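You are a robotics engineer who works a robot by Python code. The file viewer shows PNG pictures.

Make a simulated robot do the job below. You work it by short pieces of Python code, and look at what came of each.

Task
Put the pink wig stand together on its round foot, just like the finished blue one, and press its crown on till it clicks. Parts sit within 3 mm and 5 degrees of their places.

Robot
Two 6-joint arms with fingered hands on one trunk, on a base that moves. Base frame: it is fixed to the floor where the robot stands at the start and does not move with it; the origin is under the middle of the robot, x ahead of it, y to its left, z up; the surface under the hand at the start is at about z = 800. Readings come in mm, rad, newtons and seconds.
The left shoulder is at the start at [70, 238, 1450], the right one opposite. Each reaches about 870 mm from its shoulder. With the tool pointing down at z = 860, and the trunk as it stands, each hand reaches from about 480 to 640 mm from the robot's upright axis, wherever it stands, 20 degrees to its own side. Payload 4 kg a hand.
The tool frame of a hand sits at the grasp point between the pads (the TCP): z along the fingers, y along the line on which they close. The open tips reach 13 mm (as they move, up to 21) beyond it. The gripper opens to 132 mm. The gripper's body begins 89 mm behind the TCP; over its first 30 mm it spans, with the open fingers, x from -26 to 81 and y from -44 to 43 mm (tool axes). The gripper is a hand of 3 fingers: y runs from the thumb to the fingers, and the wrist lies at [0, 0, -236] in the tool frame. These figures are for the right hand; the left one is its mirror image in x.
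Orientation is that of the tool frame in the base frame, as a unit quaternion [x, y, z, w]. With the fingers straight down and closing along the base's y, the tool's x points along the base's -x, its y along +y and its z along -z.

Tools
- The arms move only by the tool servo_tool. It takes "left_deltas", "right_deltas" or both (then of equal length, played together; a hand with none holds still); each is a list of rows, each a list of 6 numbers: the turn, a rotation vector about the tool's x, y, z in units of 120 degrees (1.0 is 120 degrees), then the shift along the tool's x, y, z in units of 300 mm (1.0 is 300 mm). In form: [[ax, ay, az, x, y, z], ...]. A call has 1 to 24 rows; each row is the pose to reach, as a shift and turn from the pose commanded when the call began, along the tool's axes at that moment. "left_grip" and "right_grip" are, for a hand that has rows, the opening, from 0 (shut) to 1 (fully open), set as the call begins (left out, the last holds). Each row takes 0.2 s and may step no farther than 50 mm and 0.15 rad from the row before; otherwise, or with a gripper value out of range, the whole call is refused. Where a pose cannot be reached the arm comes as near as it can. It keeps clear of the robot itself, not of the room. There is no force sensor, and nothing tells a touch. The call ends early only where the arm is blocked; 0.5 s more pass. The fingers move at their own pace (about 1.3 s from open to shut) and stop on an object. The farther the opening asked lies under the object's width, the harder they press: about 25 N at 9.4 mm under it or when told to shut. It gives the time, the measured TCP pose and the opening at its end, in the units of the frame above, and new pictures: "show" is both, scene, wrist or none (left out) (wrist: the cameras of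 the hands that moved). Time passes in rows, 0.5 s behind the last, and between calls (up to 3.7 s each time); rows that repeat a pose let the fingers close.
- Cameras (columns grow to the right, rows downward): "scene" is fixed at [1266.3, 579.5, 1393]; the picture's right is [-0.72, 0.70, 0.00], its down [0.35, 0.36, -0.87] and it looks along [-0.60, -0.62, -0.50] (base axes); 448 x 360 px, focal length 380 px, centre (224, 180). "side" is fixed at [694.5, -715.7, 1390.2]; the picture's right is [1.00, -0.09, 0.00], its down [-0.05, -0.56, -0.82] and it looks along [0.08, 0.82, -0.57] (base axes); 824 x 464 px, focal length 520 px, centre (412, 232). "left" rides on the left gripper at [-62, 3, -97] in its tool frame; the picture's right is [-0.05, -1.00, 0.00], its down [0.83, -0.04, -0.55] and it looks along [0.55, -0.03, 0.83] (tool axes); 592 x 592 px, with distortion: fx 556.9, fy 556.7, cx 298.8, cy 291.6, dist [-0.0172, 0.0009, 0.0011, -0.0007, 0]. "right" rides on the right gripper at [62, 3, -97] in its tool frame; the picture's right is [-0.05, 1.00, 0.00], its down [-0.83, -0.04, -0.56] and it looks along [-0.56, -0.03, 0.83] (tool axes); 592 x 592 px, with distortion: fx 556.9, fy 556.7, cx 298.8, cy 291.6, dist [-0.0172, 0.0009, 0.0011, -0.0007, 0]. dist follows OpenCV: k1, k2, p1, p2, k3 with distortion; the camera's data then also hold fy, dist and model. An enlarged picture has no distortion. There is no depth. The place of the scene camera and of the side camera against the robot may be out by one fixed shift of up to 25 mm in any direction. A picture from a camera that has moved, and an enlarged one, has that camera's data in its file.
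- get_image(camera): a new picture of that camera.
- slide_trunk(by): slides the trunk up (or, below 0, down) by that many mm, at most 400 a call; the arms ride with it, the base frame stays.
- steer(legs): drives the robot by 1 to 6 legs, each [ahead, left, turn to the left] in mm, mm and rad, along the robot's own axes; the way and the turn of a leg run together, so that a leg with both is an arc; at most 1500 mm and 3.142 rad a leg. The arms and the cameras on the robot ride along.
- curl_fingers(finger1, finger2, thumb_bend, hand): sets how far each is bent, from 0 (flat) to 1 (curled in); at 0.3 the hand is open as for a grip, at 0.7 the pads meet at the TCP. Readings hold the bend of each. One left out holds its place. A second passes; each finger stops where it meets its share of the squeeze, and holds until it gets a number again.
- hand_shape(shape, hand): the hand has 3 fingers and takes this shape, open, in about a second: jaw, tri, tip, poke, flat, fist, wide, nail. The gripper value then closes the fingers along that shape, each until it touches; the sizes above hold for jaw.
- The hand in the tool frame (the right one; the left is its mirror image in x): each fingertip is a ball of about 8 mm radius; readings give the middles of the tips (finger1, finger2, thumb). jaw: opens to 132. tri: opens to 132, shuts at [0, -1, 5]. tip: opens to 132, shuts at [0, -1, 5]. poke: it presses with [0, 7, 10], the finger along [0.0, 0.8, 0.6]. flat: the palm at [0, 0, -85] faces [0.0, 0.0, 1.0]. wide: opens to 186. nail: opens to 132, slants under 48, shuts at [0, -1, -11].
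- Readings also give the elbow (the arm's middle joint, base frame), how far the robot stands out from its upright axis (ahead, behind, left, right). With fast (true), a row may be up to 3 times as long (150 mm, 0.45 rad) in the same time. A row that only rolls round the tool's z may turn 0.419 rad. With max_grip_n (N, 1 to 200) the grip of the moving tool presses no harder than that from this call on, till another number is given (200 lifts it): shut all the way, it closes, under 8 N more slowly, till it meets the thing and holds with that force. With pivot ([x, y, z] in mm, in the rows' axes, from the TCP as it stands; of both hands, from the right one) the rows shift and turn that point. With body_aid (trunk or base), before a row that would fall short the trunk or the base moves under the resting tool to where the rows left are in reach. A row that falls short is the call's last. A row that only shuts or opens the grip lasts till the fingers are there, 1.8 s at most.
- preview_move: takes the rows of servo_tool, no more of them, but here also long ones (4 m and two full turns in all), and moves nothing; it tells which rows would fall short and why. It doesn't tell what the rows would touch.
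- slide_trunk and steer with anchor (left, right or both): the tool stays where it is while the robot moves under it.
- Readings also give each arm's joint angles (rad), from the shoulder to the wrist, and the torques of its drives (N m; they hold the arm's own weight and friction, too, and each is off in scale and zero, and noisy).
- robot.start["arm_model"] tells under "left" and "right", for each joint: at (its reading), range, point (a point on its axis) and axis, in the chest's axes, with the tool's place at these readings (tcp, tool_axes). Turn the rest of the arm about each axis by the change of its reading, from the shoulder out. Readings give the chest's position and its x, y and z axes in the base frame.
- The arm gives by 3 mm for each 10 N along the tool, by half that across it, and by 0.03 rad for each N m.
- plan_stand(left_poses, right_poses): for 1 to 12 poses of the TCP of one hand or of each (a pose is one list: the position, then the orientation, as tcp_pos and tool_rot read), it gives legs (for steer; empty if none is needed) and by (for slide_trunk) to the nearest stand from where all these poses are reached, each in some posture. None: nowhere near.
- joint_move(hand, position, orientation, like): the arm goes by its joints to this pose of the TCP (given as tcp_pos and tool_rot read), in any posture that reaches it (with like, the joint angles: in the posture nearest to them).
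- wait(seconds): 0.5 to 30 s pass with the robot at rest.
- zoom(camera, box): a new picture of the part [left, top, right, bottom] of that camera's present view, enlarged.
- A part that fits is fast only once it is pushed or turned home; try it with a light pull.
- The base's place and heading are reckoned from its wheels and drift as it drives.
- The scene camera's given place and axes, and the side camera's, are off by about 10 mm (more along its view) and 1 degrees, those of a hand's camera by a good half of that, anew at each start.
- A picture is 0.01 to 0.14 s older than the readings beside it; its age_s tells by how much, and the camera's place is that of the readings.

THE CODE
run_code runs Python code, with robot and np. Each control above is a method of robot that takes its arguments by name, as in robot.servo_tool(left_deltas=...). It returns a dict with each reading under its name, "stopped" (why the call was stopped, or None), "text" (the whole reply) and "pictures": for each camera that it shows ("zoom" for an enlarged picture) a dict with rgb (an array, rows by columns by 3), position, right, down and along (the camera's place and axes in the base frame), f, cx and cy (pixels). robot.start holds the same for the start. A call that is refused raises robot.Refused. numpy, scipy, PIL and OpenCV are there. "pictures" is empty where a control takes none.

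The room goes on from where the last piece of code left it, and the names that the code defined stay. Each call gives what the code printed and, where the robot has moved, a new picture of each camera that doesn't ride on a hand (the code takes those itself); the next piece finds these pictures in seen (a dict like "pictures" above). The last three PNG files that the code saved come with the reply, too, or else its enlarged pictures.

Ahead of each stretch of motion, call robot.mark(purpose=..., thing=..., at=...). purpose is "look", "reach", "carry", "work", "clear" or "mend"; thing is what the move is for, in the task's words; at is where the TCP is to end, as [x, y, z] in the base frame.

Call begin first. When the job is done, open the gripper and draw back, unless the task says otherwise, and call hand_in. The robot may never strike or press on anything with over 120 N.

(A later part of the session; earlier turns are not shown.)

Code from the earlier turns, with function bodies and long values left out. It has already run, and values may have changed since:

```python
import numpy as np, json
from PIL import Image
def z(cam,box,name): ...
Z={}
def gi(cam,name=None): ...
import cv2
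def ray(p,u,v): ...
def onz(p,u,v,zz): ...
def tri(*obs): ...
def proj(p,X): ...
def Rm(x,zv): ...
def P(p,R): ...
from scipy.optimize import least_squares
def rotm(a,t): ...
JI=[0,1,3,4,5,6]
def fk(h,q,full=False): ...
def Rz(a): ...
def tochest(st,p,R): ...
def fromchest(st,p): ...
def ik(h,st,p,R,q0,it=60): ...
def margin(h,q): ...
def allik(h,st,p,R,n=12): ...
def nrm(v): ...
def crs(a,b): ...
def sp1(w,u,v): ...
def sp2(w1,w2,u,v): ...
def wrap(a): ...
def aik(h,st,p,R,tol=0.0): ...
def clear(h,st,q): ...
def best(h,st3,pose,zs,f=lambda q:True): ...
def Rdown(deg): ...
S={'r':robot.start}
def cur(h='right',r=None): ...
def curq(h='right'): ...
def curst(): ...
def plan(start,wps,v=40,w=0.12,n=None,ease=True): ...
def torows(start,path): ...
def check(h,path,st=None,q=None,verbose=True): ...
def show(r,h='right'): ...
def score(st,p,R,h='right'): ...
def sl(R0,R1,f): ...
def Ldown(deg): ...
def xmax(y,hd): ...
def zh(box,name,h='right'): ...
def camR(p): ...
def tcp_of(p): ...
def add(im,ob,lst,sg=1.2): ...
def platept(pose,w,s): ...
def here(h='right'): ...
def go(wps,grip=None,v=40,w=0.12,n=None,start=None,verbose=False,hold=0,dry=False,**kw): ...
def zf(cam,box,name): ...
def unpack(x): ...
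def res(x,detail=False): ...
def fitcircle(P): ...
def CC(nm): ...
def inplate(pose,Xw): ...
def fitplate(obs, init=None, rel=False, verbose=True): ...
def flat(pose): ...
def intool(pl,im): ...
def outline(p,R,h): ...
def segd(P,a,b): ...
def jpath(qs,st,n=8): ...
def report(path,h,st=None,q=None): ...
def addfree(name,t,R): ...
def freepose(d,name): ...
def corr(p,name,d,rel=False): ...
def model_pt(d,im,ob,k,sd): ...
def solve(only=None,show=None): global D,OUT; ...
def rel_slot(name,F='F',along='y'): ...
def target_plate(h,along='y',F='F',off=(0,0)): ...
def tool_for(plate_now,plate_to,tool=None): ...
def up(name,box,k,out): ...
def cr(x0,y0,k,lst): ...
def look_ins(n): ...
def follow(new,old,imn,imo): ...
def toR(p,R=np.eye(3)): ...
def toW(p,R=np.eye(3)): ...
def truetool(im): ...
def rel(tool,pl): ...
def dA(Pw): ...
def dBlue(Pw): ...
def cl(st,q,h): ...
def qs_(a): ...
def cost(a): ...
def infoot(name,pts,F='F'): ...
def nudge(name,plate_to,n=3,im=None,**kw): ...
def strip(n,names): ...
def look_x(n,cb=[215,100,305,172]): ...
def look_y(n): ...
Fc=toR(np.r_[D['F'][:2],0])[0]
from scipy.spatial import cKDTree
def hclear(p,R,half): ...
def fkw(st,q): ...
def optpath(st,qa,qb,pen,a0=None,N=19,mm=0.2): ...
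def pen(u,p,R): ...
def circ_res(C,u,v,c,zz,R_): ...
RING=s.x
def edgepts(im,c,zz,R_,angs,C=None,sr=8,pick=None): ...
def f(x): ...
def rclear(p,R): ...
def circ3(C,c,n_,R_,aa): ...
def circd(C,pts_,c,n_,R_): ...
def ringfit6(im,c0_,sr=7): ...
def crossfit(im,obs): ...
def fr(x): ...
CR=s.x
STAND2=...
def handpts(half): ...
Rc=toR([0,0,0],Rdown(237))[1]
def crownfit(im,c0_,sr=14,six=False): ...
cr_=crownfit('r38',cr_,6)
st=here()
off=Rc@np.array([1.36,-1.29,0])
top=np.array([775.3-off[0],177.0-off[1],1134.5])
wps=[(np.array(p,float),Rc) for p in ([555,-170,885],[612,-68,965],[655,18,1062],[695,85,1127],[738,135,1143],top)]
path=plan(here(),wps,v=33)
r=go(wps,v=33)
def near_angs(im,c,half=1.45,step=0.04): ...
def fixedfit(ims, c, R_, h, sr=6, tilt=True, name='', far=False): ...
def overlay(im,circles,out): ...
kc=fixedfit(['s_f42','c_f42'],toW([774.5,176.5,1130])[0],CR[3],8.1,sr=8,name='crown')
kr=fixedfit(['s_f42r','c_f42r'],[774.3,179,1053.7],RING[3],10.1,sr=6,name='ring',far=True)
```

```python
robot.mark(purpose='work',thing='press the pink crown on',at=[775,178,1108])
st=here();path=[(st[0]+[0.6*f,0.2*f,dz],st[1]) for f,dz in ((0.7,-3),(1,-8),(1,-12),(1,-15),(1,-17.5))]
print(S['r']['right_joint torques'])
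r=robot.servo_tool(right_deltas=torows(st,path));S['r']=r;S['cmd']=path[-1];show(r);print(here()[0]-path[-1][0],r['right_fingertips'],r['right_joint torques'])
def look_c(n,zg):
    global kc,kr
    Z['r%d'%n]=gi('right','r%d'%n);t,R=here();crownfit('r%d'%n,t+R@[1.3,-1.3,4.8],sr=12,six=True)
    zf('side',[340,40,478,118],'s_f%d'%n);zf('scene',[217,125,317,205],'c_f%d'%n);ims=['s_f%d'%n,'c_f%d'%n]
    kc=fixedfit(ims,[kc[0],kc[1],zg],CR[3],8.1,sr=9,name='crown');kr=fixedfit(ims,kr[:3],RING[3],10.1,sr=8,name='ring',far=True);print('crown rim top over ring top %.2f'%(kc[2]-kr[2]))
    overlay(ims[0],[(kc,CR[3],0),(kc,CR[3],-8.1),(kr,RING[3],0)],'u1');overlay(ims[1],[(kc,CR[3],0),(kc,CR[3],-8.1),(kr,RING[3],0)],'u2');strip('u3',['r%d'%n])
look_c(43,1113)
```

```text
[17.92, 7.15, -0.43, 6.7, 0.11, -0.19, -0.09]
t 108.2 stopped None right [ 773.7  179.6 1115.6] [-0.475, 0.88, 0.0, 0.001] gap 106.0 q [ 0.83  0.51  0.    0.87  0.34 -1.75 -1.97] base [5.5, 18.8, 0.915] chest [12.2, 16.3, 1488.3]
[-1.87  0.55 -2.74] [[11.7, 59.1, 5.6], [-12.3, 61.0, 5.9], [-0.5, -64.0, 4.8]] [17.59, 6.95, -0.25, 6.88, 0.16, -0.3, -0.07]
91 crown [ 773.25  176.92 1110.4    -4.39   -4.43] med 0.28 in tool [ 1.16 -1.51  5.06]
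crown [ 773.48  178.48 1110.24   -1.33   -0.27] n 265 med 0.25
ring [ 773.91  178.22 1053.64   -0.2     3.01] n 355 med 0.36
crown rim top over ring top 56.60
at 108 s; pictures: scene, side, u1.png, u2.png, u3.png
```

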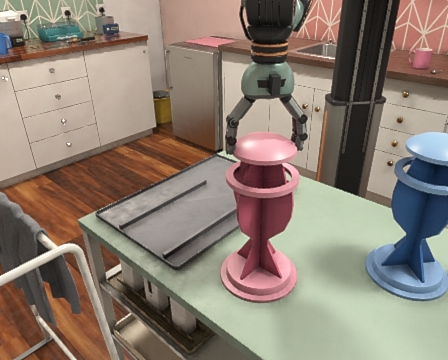

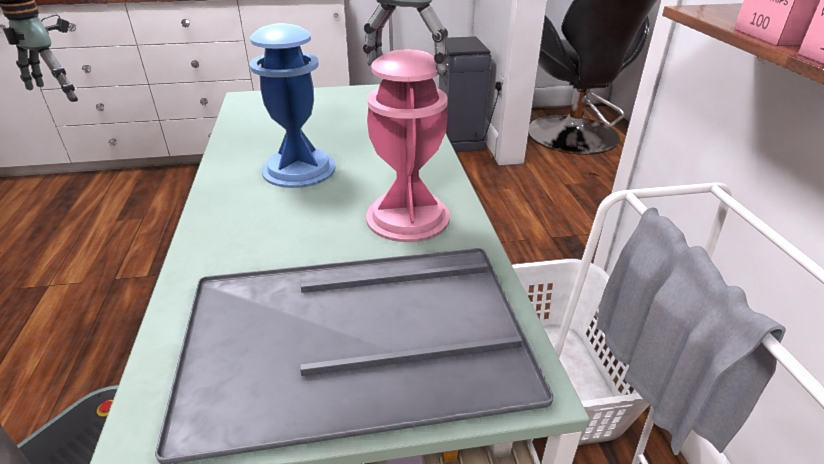

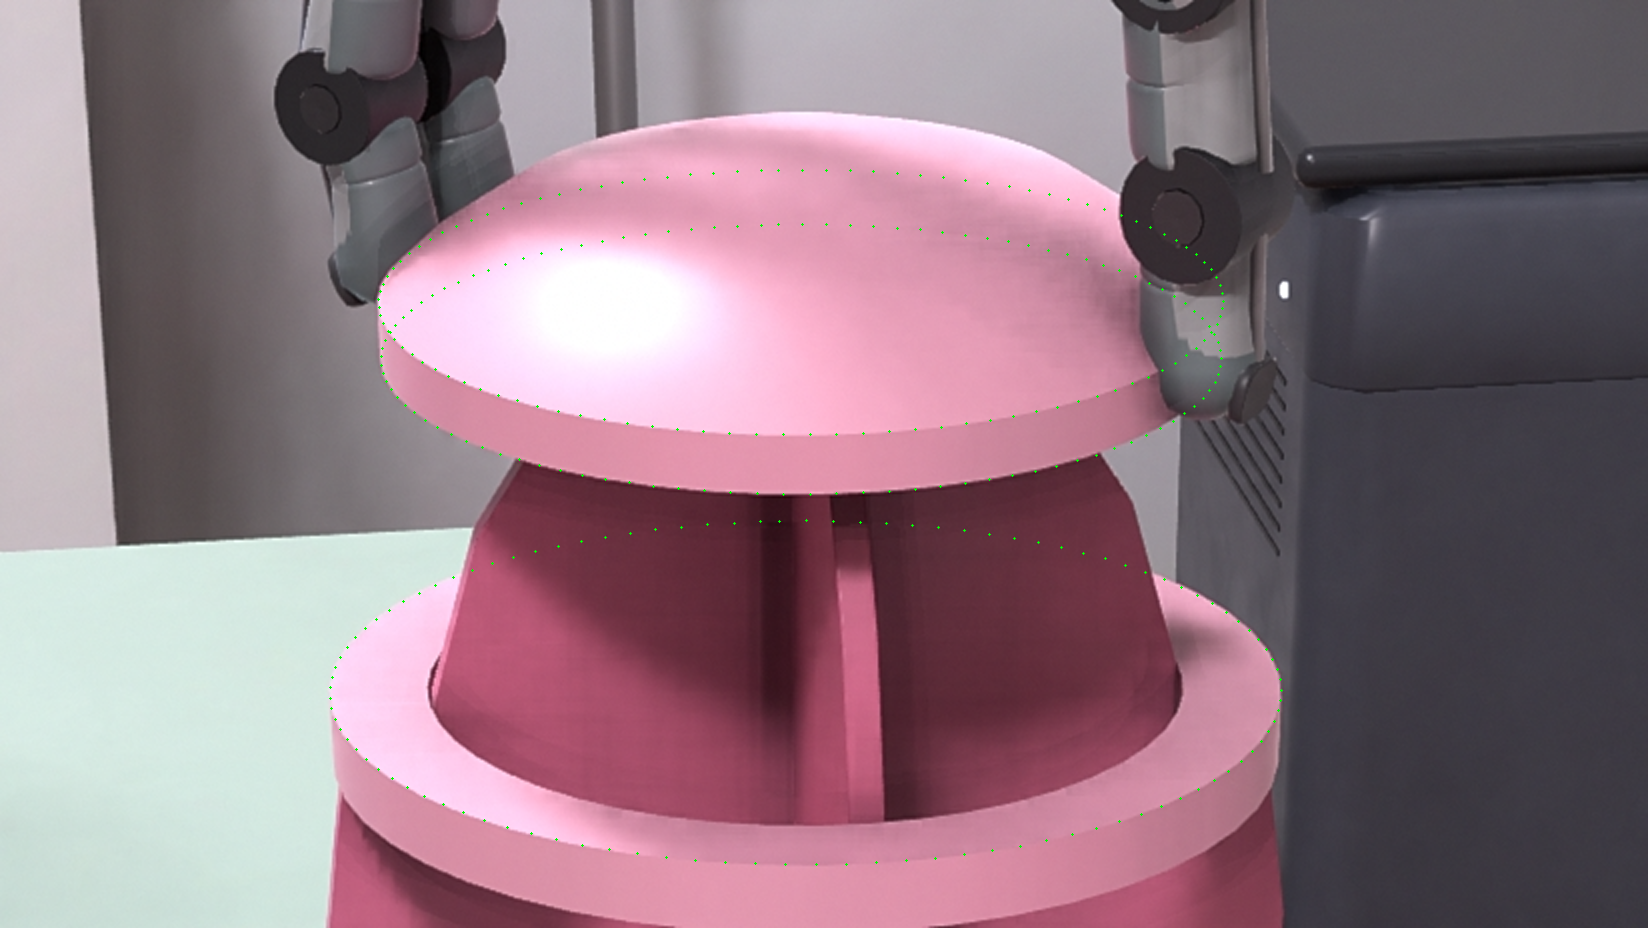

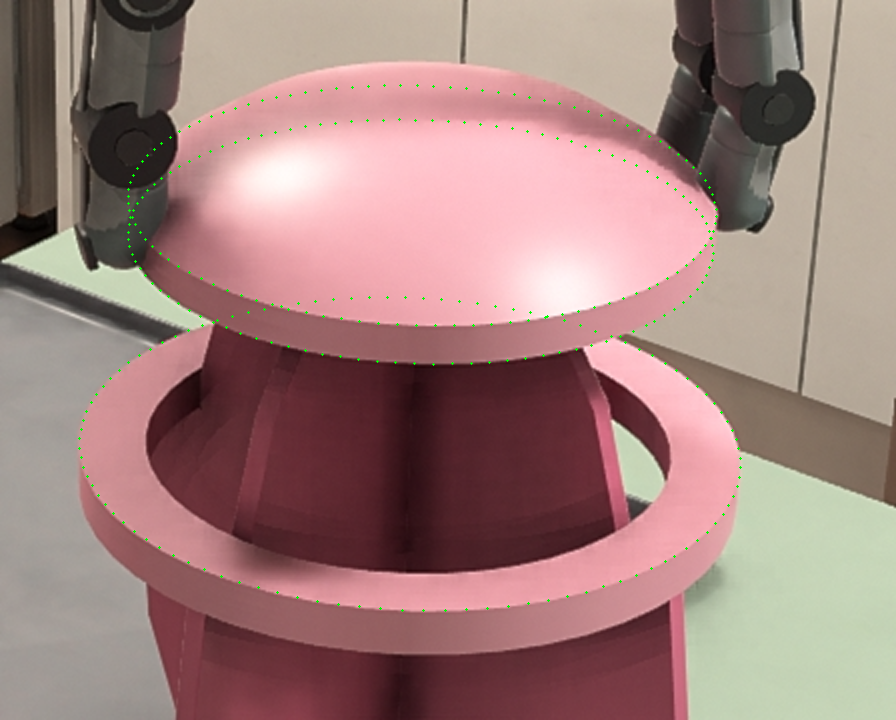

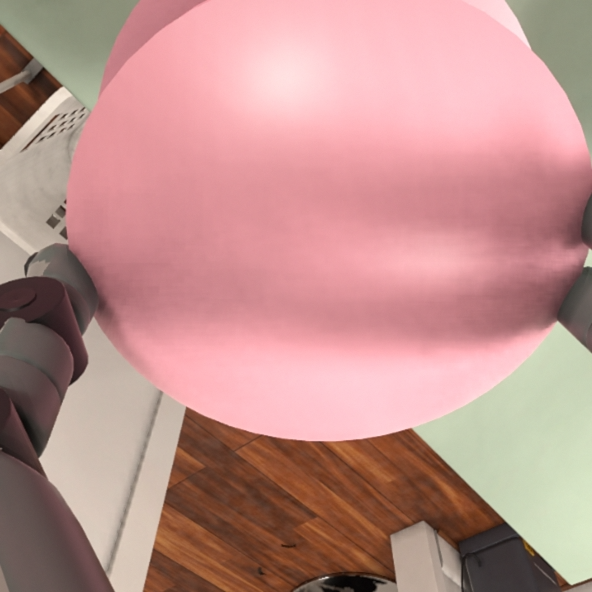

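```python
st=here();path=[(st[0]+[0.4,0,dz],st[1]) for dz in (-2.5,-5.5,-8,-10,-11.5)]
r=robot.servo_tool(right_deltas=torows(st,path));S['r']=r;S['cmd']=path[-1];show(r);print(here()[0]-path[-1][0],r['right_fingertips'],r['right_joint torques'])
zf('scene',[373,125,448,200],'c_blue3');zf('side',[215,14,353,92],'s_blue3')
b0=tri((CC('s_blue3'),412,287),(CC('s_blue3'),412.01,287))[0] if False else onz(CC('s_blue3'),412,287,1053.6);print(b0)
br=fixedfit(['s_blue3','c_blue3'],b0,RING[3],10.1,sr=12,name='blue ring',tilt=False);br=fixedfit(['s_blue3','c_blue3'],br[:3],RING[3],10.1,sr=5,name='blue ring',tilt=False)
bc=fixedfit(['s_blue3','c_blue3'],br[:3]+[0,0,51],CR[3],8.1,sr=8,name='blue crown',tilt=False);print('blue: crown over ring',bc[2]-br[2])
look_c(44,1106.5);overlay('s_blue3',[(bc,CR[3],0),(bc,CR[3],-8.1),(br,RING[3],0),(br,RING[3],-10.1)],'u2');strip('u3',['r44']);overlay('s_f44',[(kc,CR[3],0),(kc,CR[3],-8.1),(kr,RING[3],0)],'u1')
```

```text
t 109.4 stopped None right [ 774.7  180.4 1110.5] [-0.475, 0.88, -0.002, 0.002] gap 105.5 q [ 0.84  0.5   0.    0.84  0.33 -1.73 -1.98] base [5.5, 18.8, 0.915] chest [10.8, 15.6, 1490.4]
[-0.26  0.87  6.02] [[11.7, 59.1, 5.6], [-11.6, 59.1, 4.5], [-0.5, -64.0, 4.8]] [13.16, 4.44, -0.27, 4.4, -0.01, 0.28, -0.14]
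[ 539.51  398.98 1053.6 ]
blue ring [ 539.    405.49 1053.72    0.     -0.  ] n 207 med 0.25
blue ring [ 538.99  405.5  1053.72    0.     -0.  ] n 207 med 0.24
blue crown [ 539.04  405.5  1104.57   -0.     -0.01] n 235 med 0.25
blue: crown over ring 50.849755104952465
87 crown [ 773.49  177.6  1105.55   -5.05   -1.21] med 0.24 in tool [ 1.3  -1.68  4.42]
crown [ 773.86  178.63 1105.44    1.21    6.91] n 263 med 0.26
ring [ 774.11  178.35 1053.52    1.58    3.19] n 354 med 0.35
crown rim top over ring top 51.92
at 109 s; pictures: scene, side, u2.png, u3.png, u1.png
```

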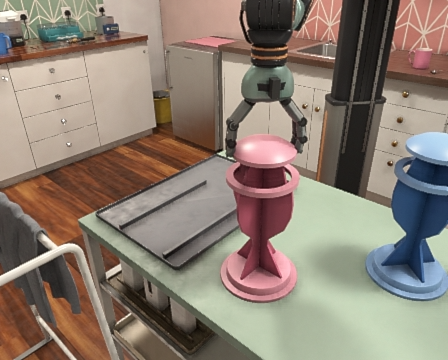

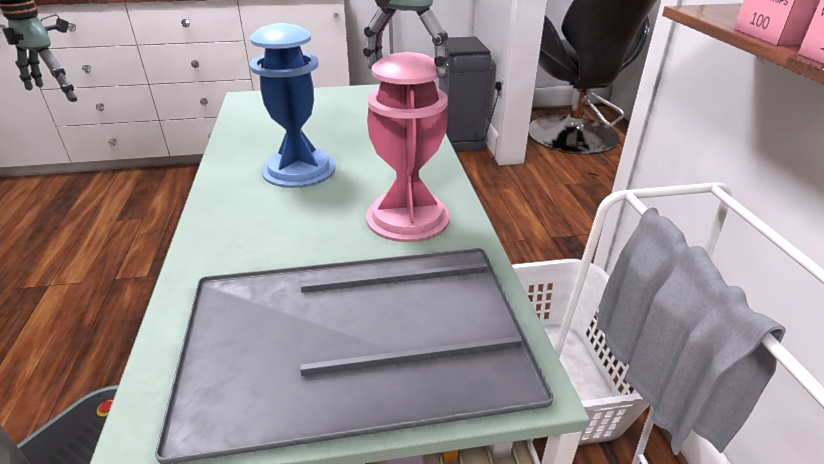

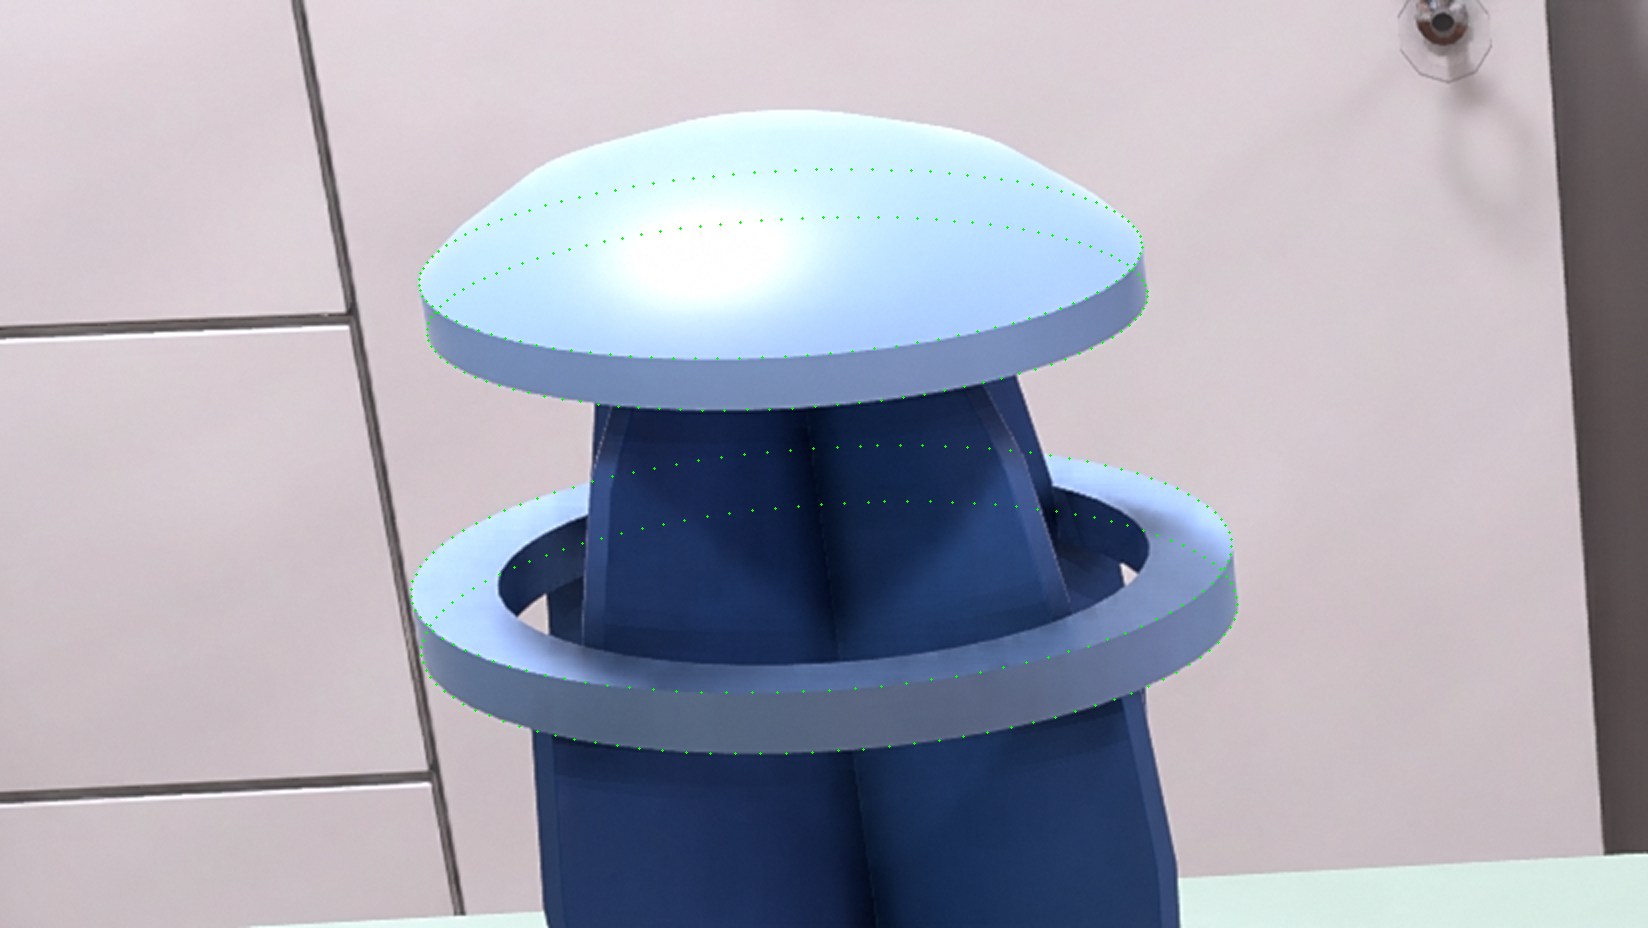

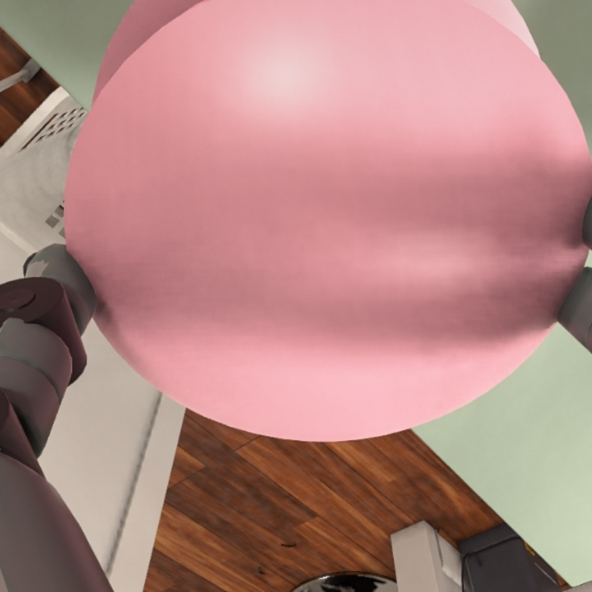

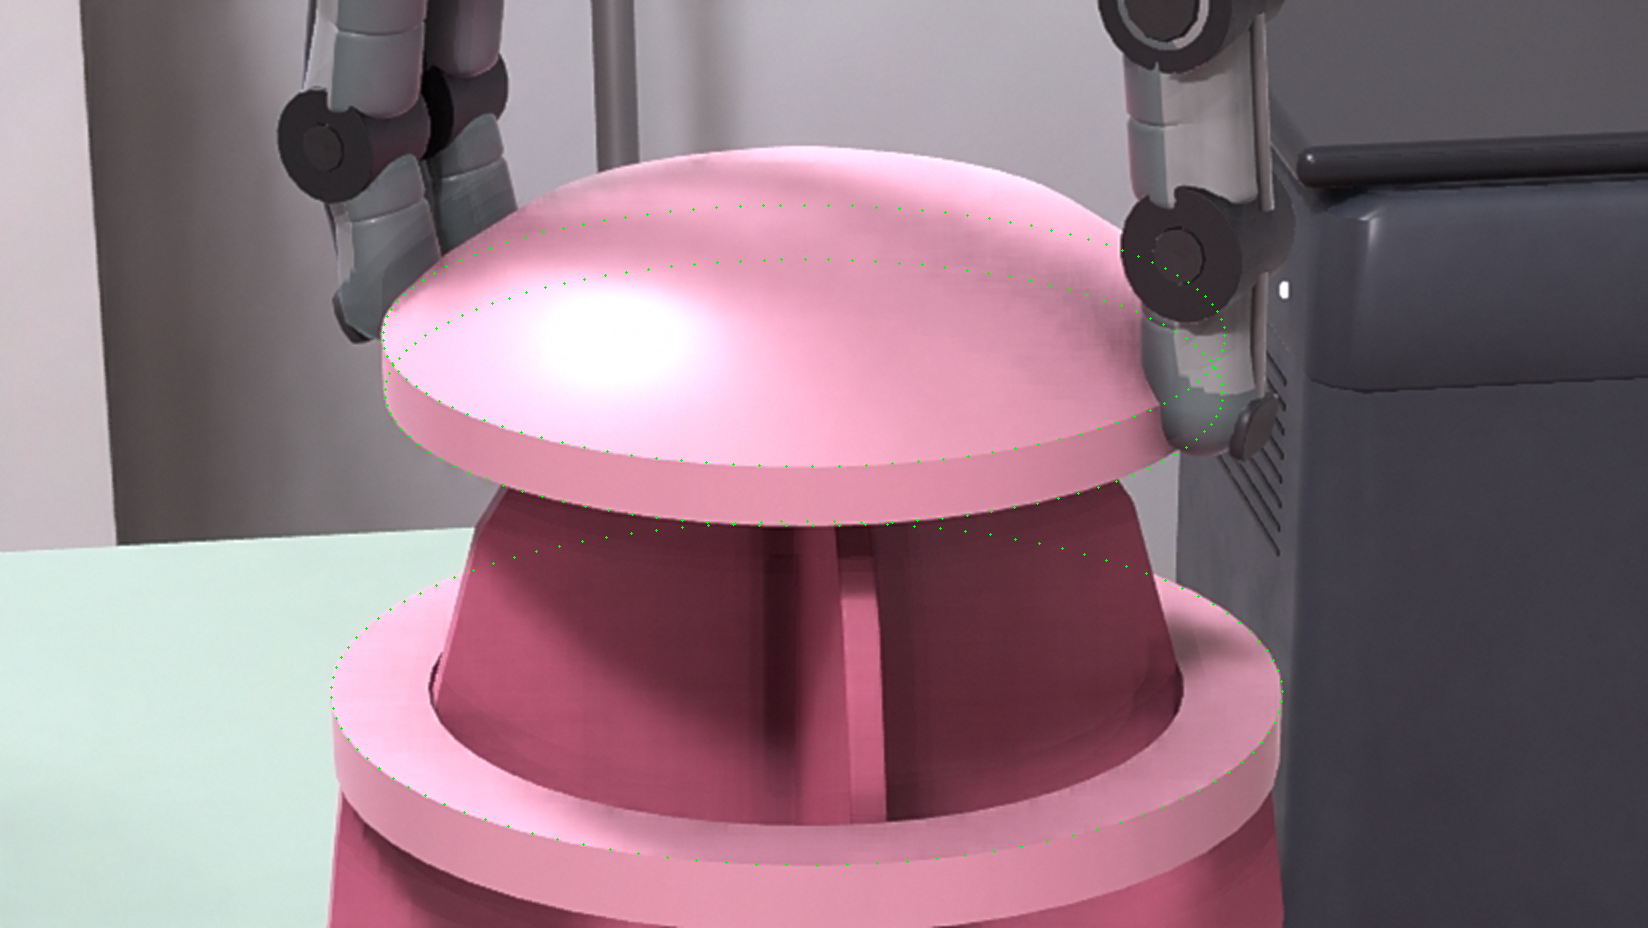

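```python
def press(dzs):
    c0=S['cmd'];path=[(c0[0]+[0,0,dz],c0[1]) for dz in dzs]
    r=robot.servo_tool(right_deltas=torows(c0,path));S['r']=r;S['cmd']=path[-1];show(r);print('tcp - cmd',here()[0]-path[-1][0],r['right_fingertips'],r['right_joint torques'])
    p,Rt,pts,axs=fk('right',curq(),True);J=np.cross(axs,p-pts)[:,2]/1000;dT=np.array(r['right_joint torques'])[JI]-np.array([17.6,6.95,6.85,0.15,-0.28,-0.08]);print('force about %.1f N'%(-(J@dT)/(J@J)))
press([-3,-6,-8])
def look_c2(n,zg):
    look_c(n,zg);up('s_f%d'%n,(0,0,824,464),1,'u1');up('c_f%d'%n,(0,0,448,360),1,'u2');strip('u3',['r%d'%n])
look_c2(45,1105)
```

```text
t 110.2 stopped None right [ 774.2  180.9 1106.9] [-0.475, 0.88, 0.0, 0.005] gap 104.8 q [ 0.84  0.5   0.    0.82  0.33 -1.71 -1.98] base [5.5, 18.8, 0.915] chest [8.7, 15.9, 1490.5]
tcp - cmd [ 0.62  1.1  12.65] [[11.7, 59.1, 5.6], [-11.6, 59.1, 4.5], [-0.3, -64.1, 3.8]] [7.82, 2.58, -0.29, 0.91, 0.23, 0.15, -0.17]
force about 19.3 N
92 crown [ 774.9   177.46 1104.88   -3.54   -4.68] med 0.3 in tool [ 1.32 -2.34  3.72]
crown [ 774.05  178.92 1104.41   -0.06    6.47] n 261 med 0.27
ring [ 773.94  178.61 1053.57    1.37    2.87] n 352 med 0.32
crown rim top over ring top 50.84
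at 110 s; pictures: scene, side, u1.png, u2.png, u3.png
```

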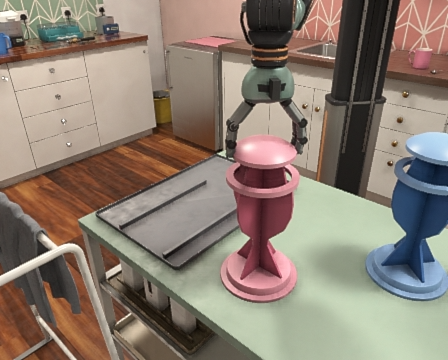

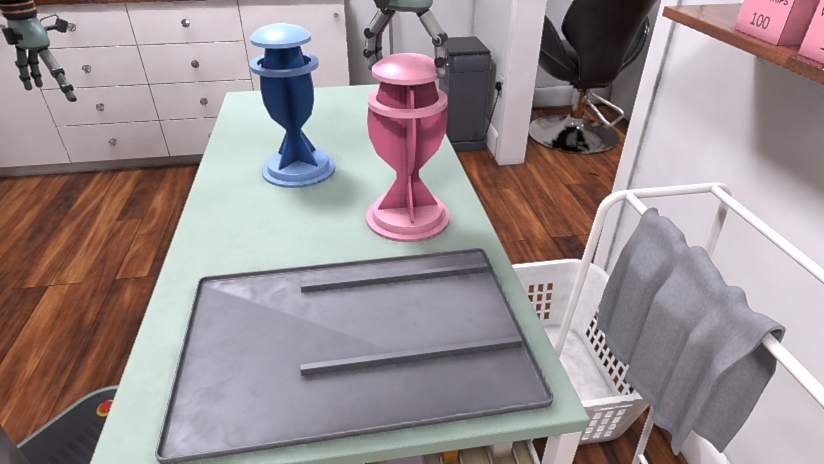

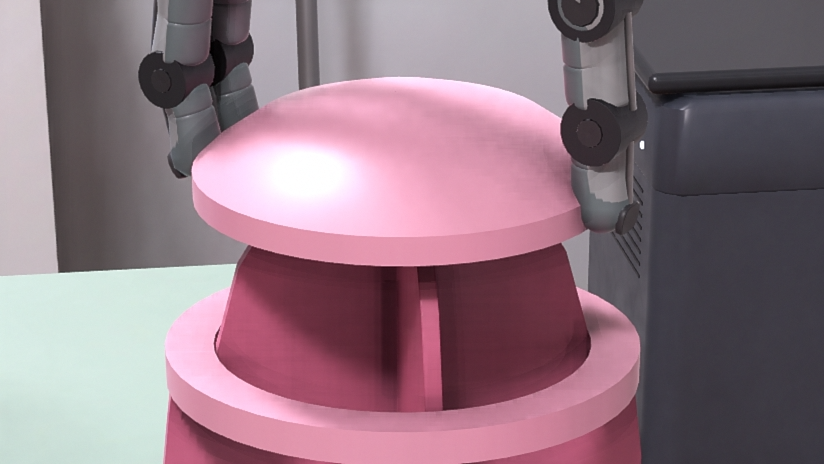

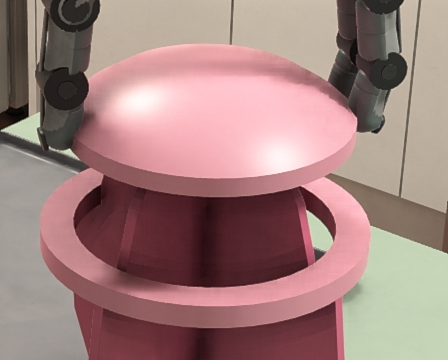

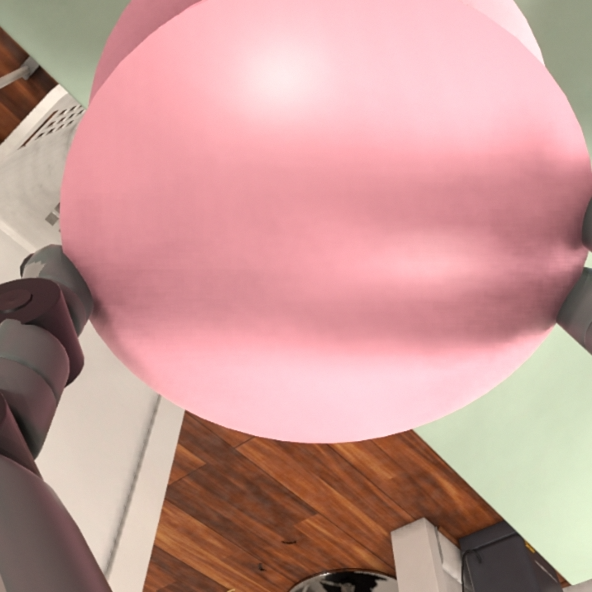

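```python
robot.mark(purpose='work',thing='check the pink crown with a light pull',at=[775,179,1114])
press([5,11,16,19.5])
look_c(46,1108);zf('side',[340,165,478,243],'s_f46foot');up('s_f46',(0,0,824,464),1,'u1');zf('scene',[215,225,305,297],'c_f46foot');up('c_f46foot',(100,110,350,320),4,'u2');up('s_f46foot',(0,0,824,464),1,'u3')
```

```text
t 111.5 stopped None right [ 773.5  180.3 1115.8] [-0.474, 0.88, -0.001, 0.0] gap 104.6 q [ 0.84  0.51  0.    0.86  0.34 -1.75 -1.97] base [5.5, 18.8, 0.915] chest [13.1, 16.9, 1489.3]
tcp - cmd [0.49 0.96 0.75] [[11.7, 59.1, 5.6], [-11.6, 59.1, 4.5], [-0.3, -64.1, 3.8]] [19.62, 6.86, -0.38, 6.71, -0.09, -0.07, -0.17]
force about -2.5 N
91 crown [ 774.9   177.35 1111.42   -4.71   -1.56] med 0.26 in tool [ 1.2  -2.42  4.79]
crown [ 774.62  178.6  1110.47    0.73    3.52] n 264 med 0.22
ring [ 774.46  178.3  1053.08   -3.93   -2.78] n 67 med 0.96
crown rim top over ring top 57.40
at 111 s; pictures: scene, side, c_f46foot.png, u2.png, u3.png
```

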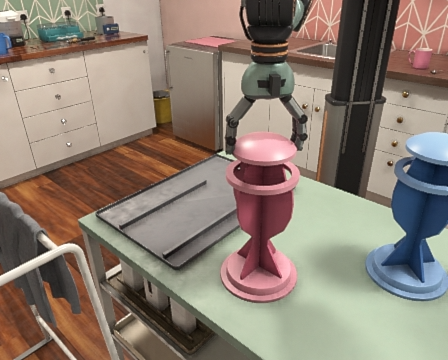

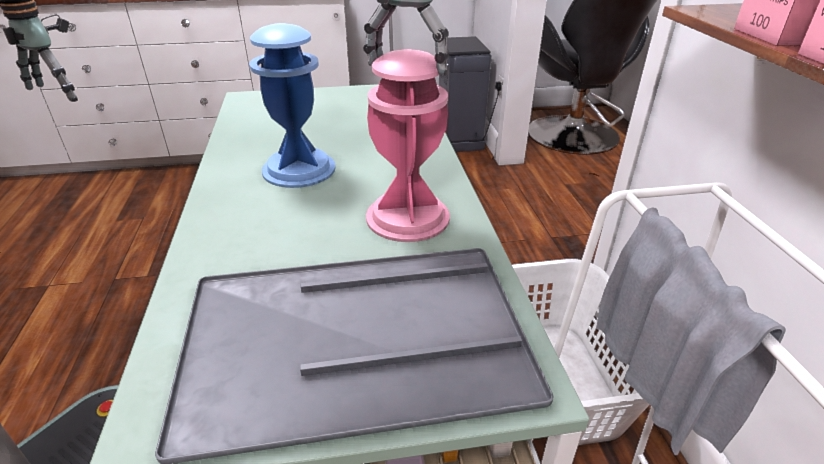

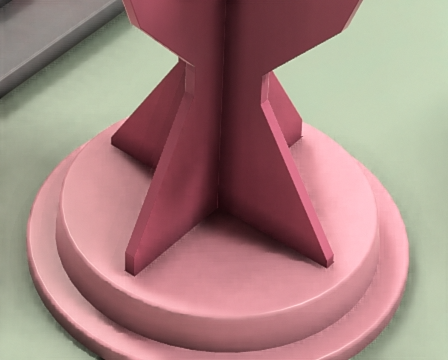

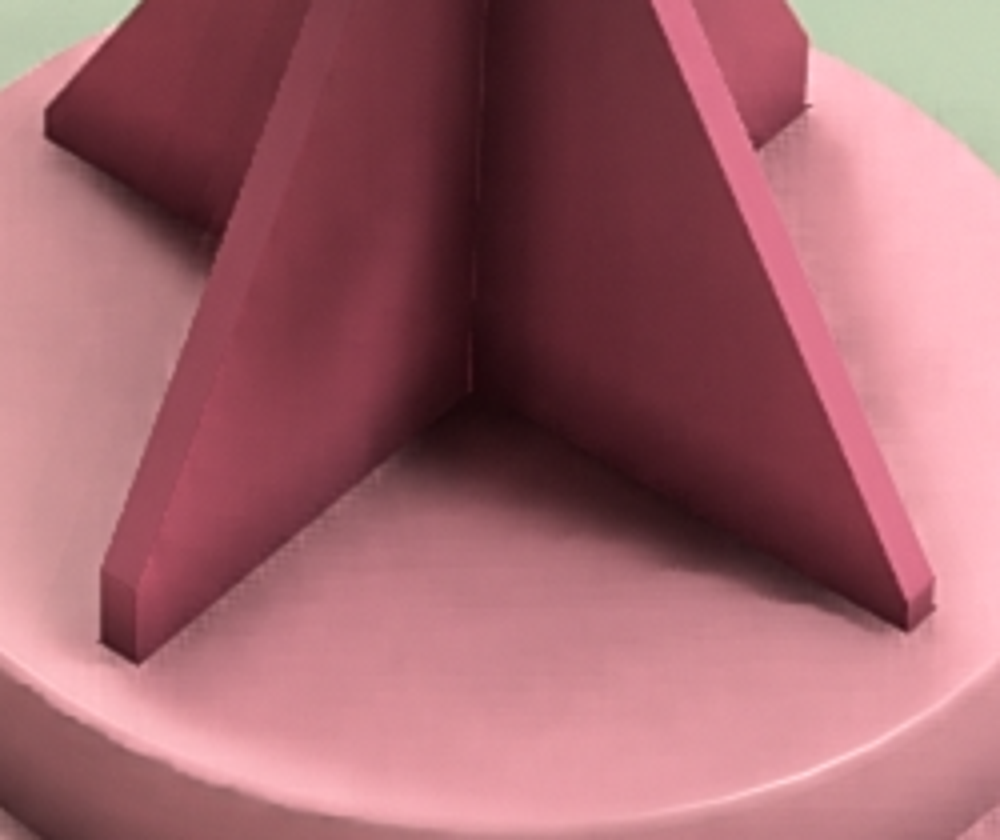

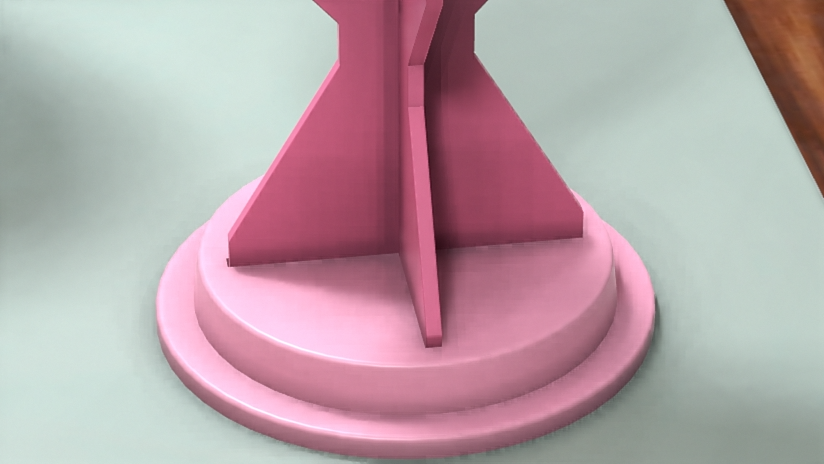

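```python
k2=fixedfit(['s_f46','c_f46'],[774.4,178.4,1059.6],RING[3],10.1,sr=8,name='ring',far=True);print('crown over ring while pulled',kc[2]-k2[2])
robot.mark(purpose='work',thing='press the pink crown home',at=[775,179,1108])
press([-3,-7,-11,-15,-17])
kr=np.array([774.2,178.4,1053.6,0,0]);look_c(47,1104.5);zf('scene',[215,225,305,297],'c_f47foot');up('s_f47',(0,0,824,464),1,'u1');up('c_f47foot',(100,110,350,320),4,'u2');strip('u3',['r47'])
```

```text
ring [ 774.47  178.32 1059.6     1.4     2.96] n 374 med 0.29
crown over ring while pulled 50.871434363072694
t 112.7 stopped None right [ 774.6  179.7 1107.5] [-0.475, 0.88, 0.0, 0.004] gap 104.5 q [ 0.84  0.5   0.    0.83  0.33 -1.72 -1.98] base [5.5, 18.8, 0.915] chest [8.9, 15.8, 1490.4]
tcp - cmd [-0.05  0.02 11.03] [[11.7, 59.1, 5.6], [-11.6, 59.1, 4.5], [-0.3, -64.1, 3.8]] [11.48, 3.16, -0.17, 2.8, 0.11, -0.04, -0.15]
force about 12.8 N
92 crown [ 774.4   176.3  1105.57   -3.39   -0.75] med 0.27 in tool [ 1.29 -2.52  3.91]
crown [ 774.46  179.28 1104.33   -0.8     6.08] n 262 med 0.25
ring [ 774.31  178.8  1053.5     1.01    2.76] n 354 med 0.3
crown rim top over ring top 50.83
at 113 s; pictures: scene, side, u1.png, u2.png, u3.png
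```

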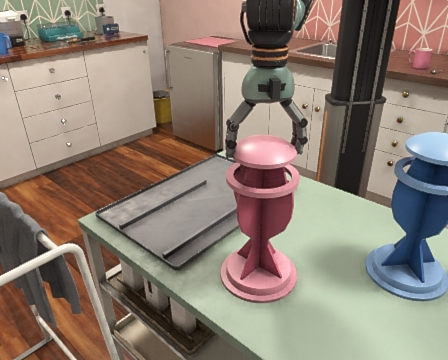

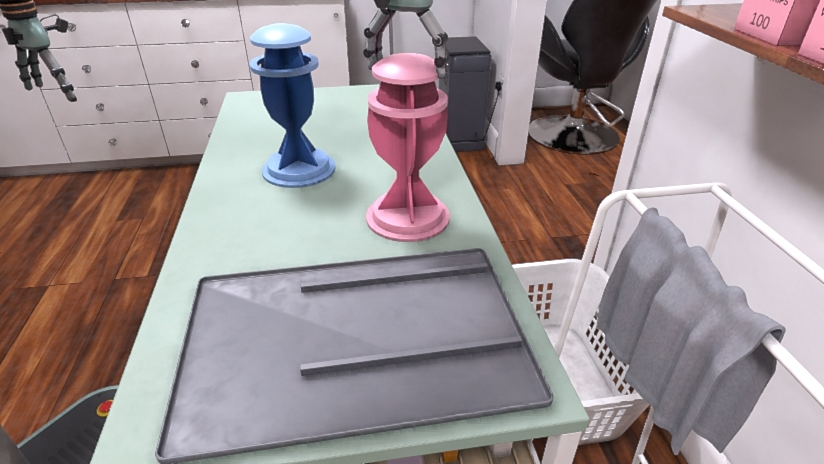

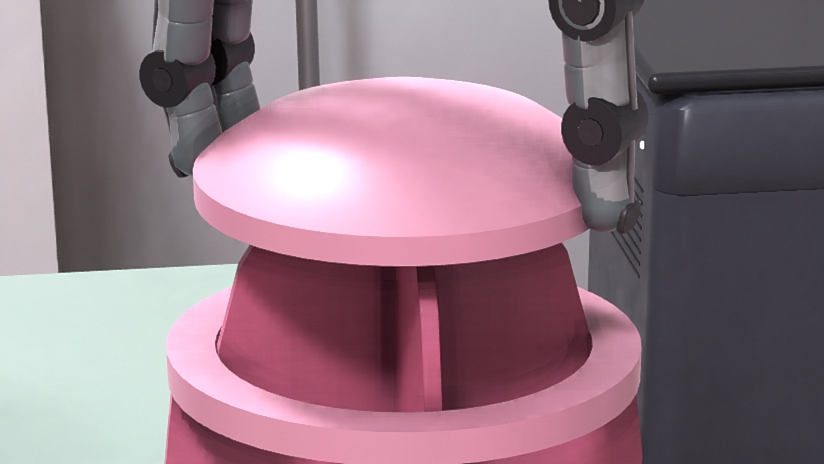

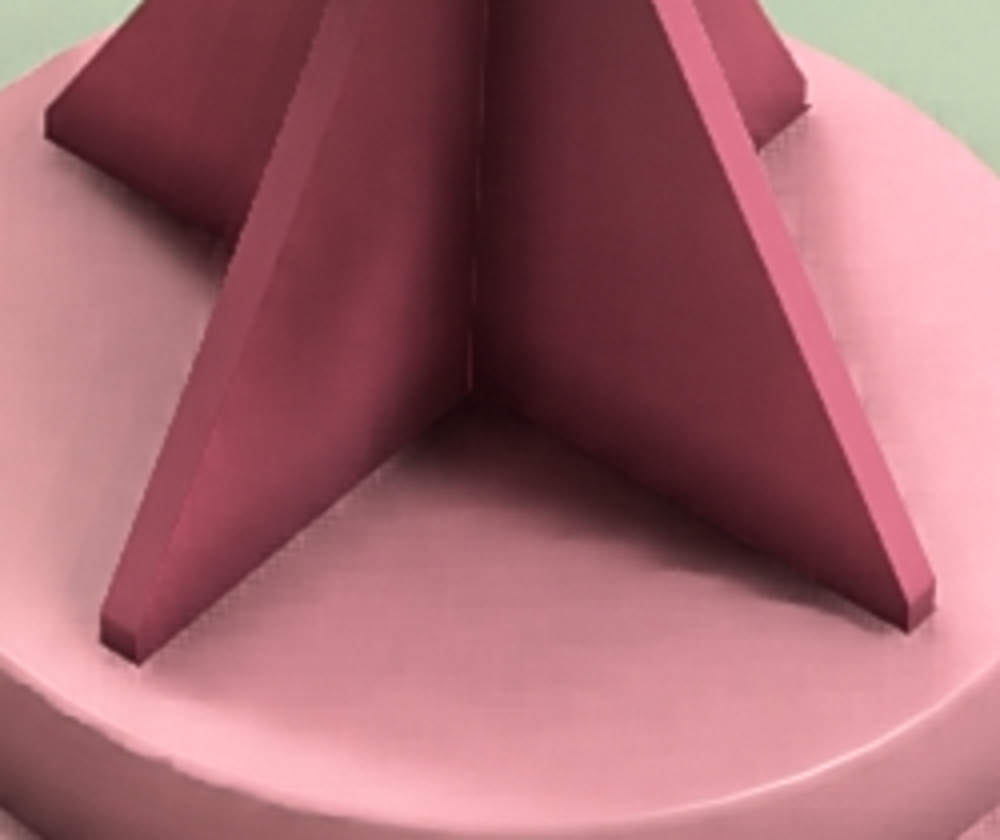

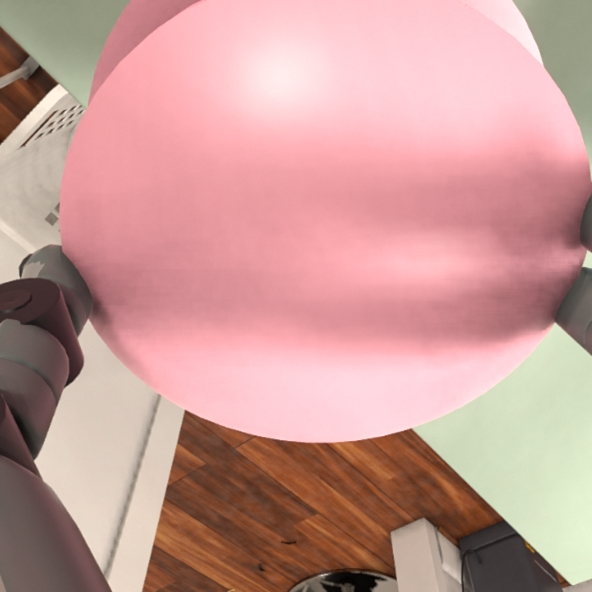

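```python
robot.mark(purpose='clear',thing='pink wig stand',at=[675,35,1085])
press([6,10.5])
c0=S['cmd'];KD=cKDTree(np.vstack([STAND2,[Fc+[r_*np.cos(a),r_*np.sin(a),zz] for r_,zz in((60,1097),(60,1105),(40,1117),(15,1124)) for a in np.arange(0,6.28,0.08)]]))
wps=[(c0[0]+[0,0,22],Rc),(np.array([750,143,1136.]),Rc),(np.array([712,90,1120.]),Rc),(np.array([675,35,1085.]),Rc)]
path=[c0,c0]+plan(c0,wps,v=30);print(len(path),check('right',path,verbose=False),[round(hclear(p,R,86)[0]) for p,R in path])
rows=torows(c0,path);tx=robot.preview_move(right_deltas=rows)['text'].split('\n')[0];print(tx)
if 'every row is in reach' in tx:
    r=robot.servo_tool(right_deltas=rows,right_grip=0.84);S['r']=r;S['cmd']=path[-1];show(r)
    zf('side',[340,40,478,118],'s_f48');zf('scene',[217,125,317,205],'c_f48');ims=['s_f48','c_f48']
    kc=fixedfit(ims,[774.4,179,1104.4],CR[3],8.1,sr=6,name='crown');kr=fixedfit(ims,[774.3,178.6,1053.6],RING[3],10.1,sr=6,name='ring',far=True);print('crown over ring',kc[2]-kr[2],'foot',D['F'][:2])
    zf('side',[240,15,480,250],'s_f48all');zf('scene',[205,125,448,310],'c_f48all');zf('scene',[215,225,305,297],'c_f48foot')
```

```text
t 113.6 stopped None right [ 774.1  179.  1109. ] [-0.476, 0.88, 0.0, 0.0] gap 104.6 q [ 0.83  0.51  0.    0.86  0.34 -1.74 -1.97] base [5.6, 18.8, 0.915] chest [14.0, 16.7, 1491.2]
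tcp - cmd [ 0.22 -0.07  1.35] [[11.7, 59.1, 5.6], [-11.6, 59.1, 4.5], [-0.3, -64.1, 3.8]] [18.9, 7.21, -0.23, 7.16, 0.1, -0.22, -0.09]
force about -2.1 N
11 (np.float64(0.12474364395691806), array([ 0.02,  1.01,  1.62,  1.01, -1.62, -1.61])) [15, 15, 22, 32, 39, 47, 59, 76, 92, 104, 110]
every row is in reach
t 117.7 stopped None right [ 676.2   37.7 1084.7] [-0.476, 0.88, 0.0, 0.001] gap 155.7 q [ 0.02  1.    0.    1.65  1.   -1.63 -1.58] base [5.5, 18.8, 0.915] chest [12.6, 14.4, 1489.3]
crown [ 774.87  178.99 1104.49   -1.63    2.17] n 243 med 0.33
ring [ 774.48  178.57 1053.57    0.86    2.93] n 346 med 0.32
crown over ring 50.92545295541345 foot [774.18 179.03]
at 118 s; pictures: scene, side, s_f48all.png, c_f48all.png, c_f48foot.png
```

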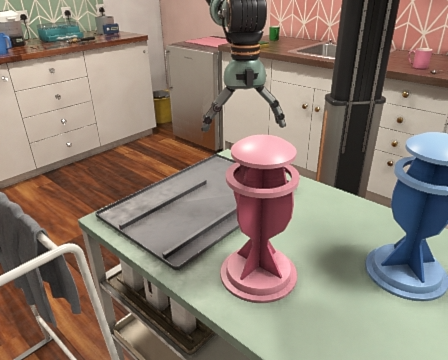

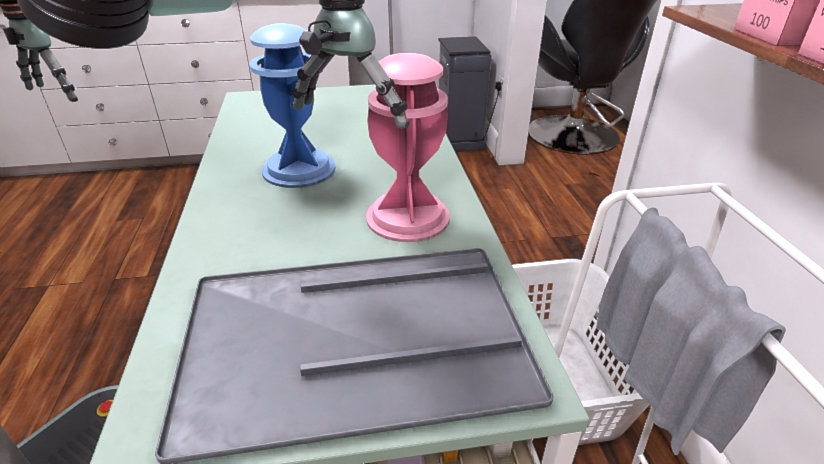

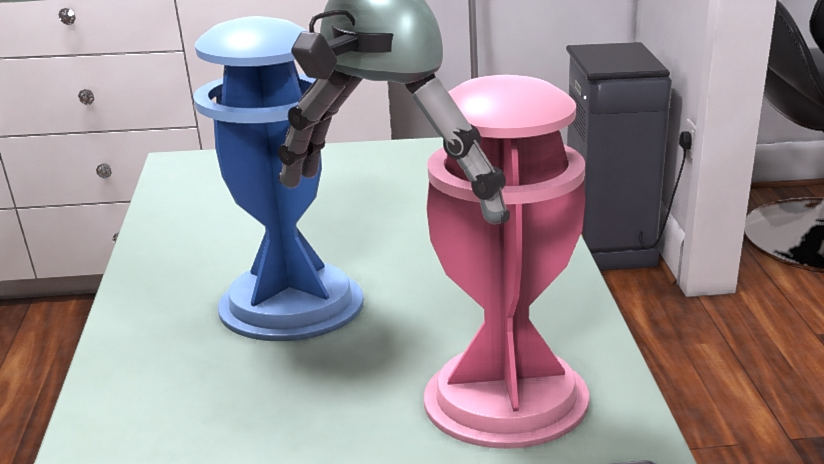

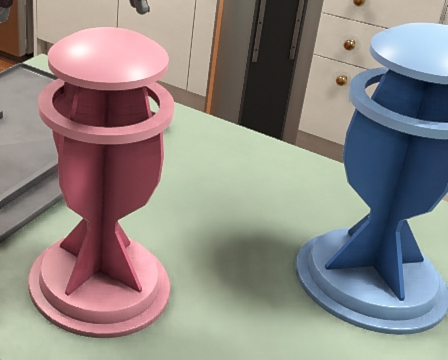

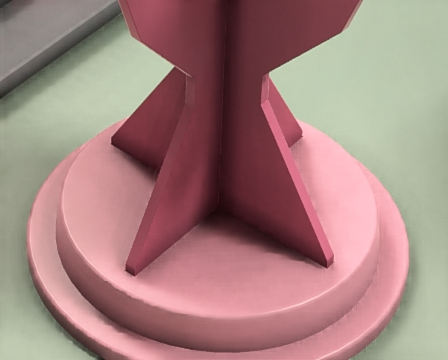

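Request:
hand_in()

```text
Handed in.
```

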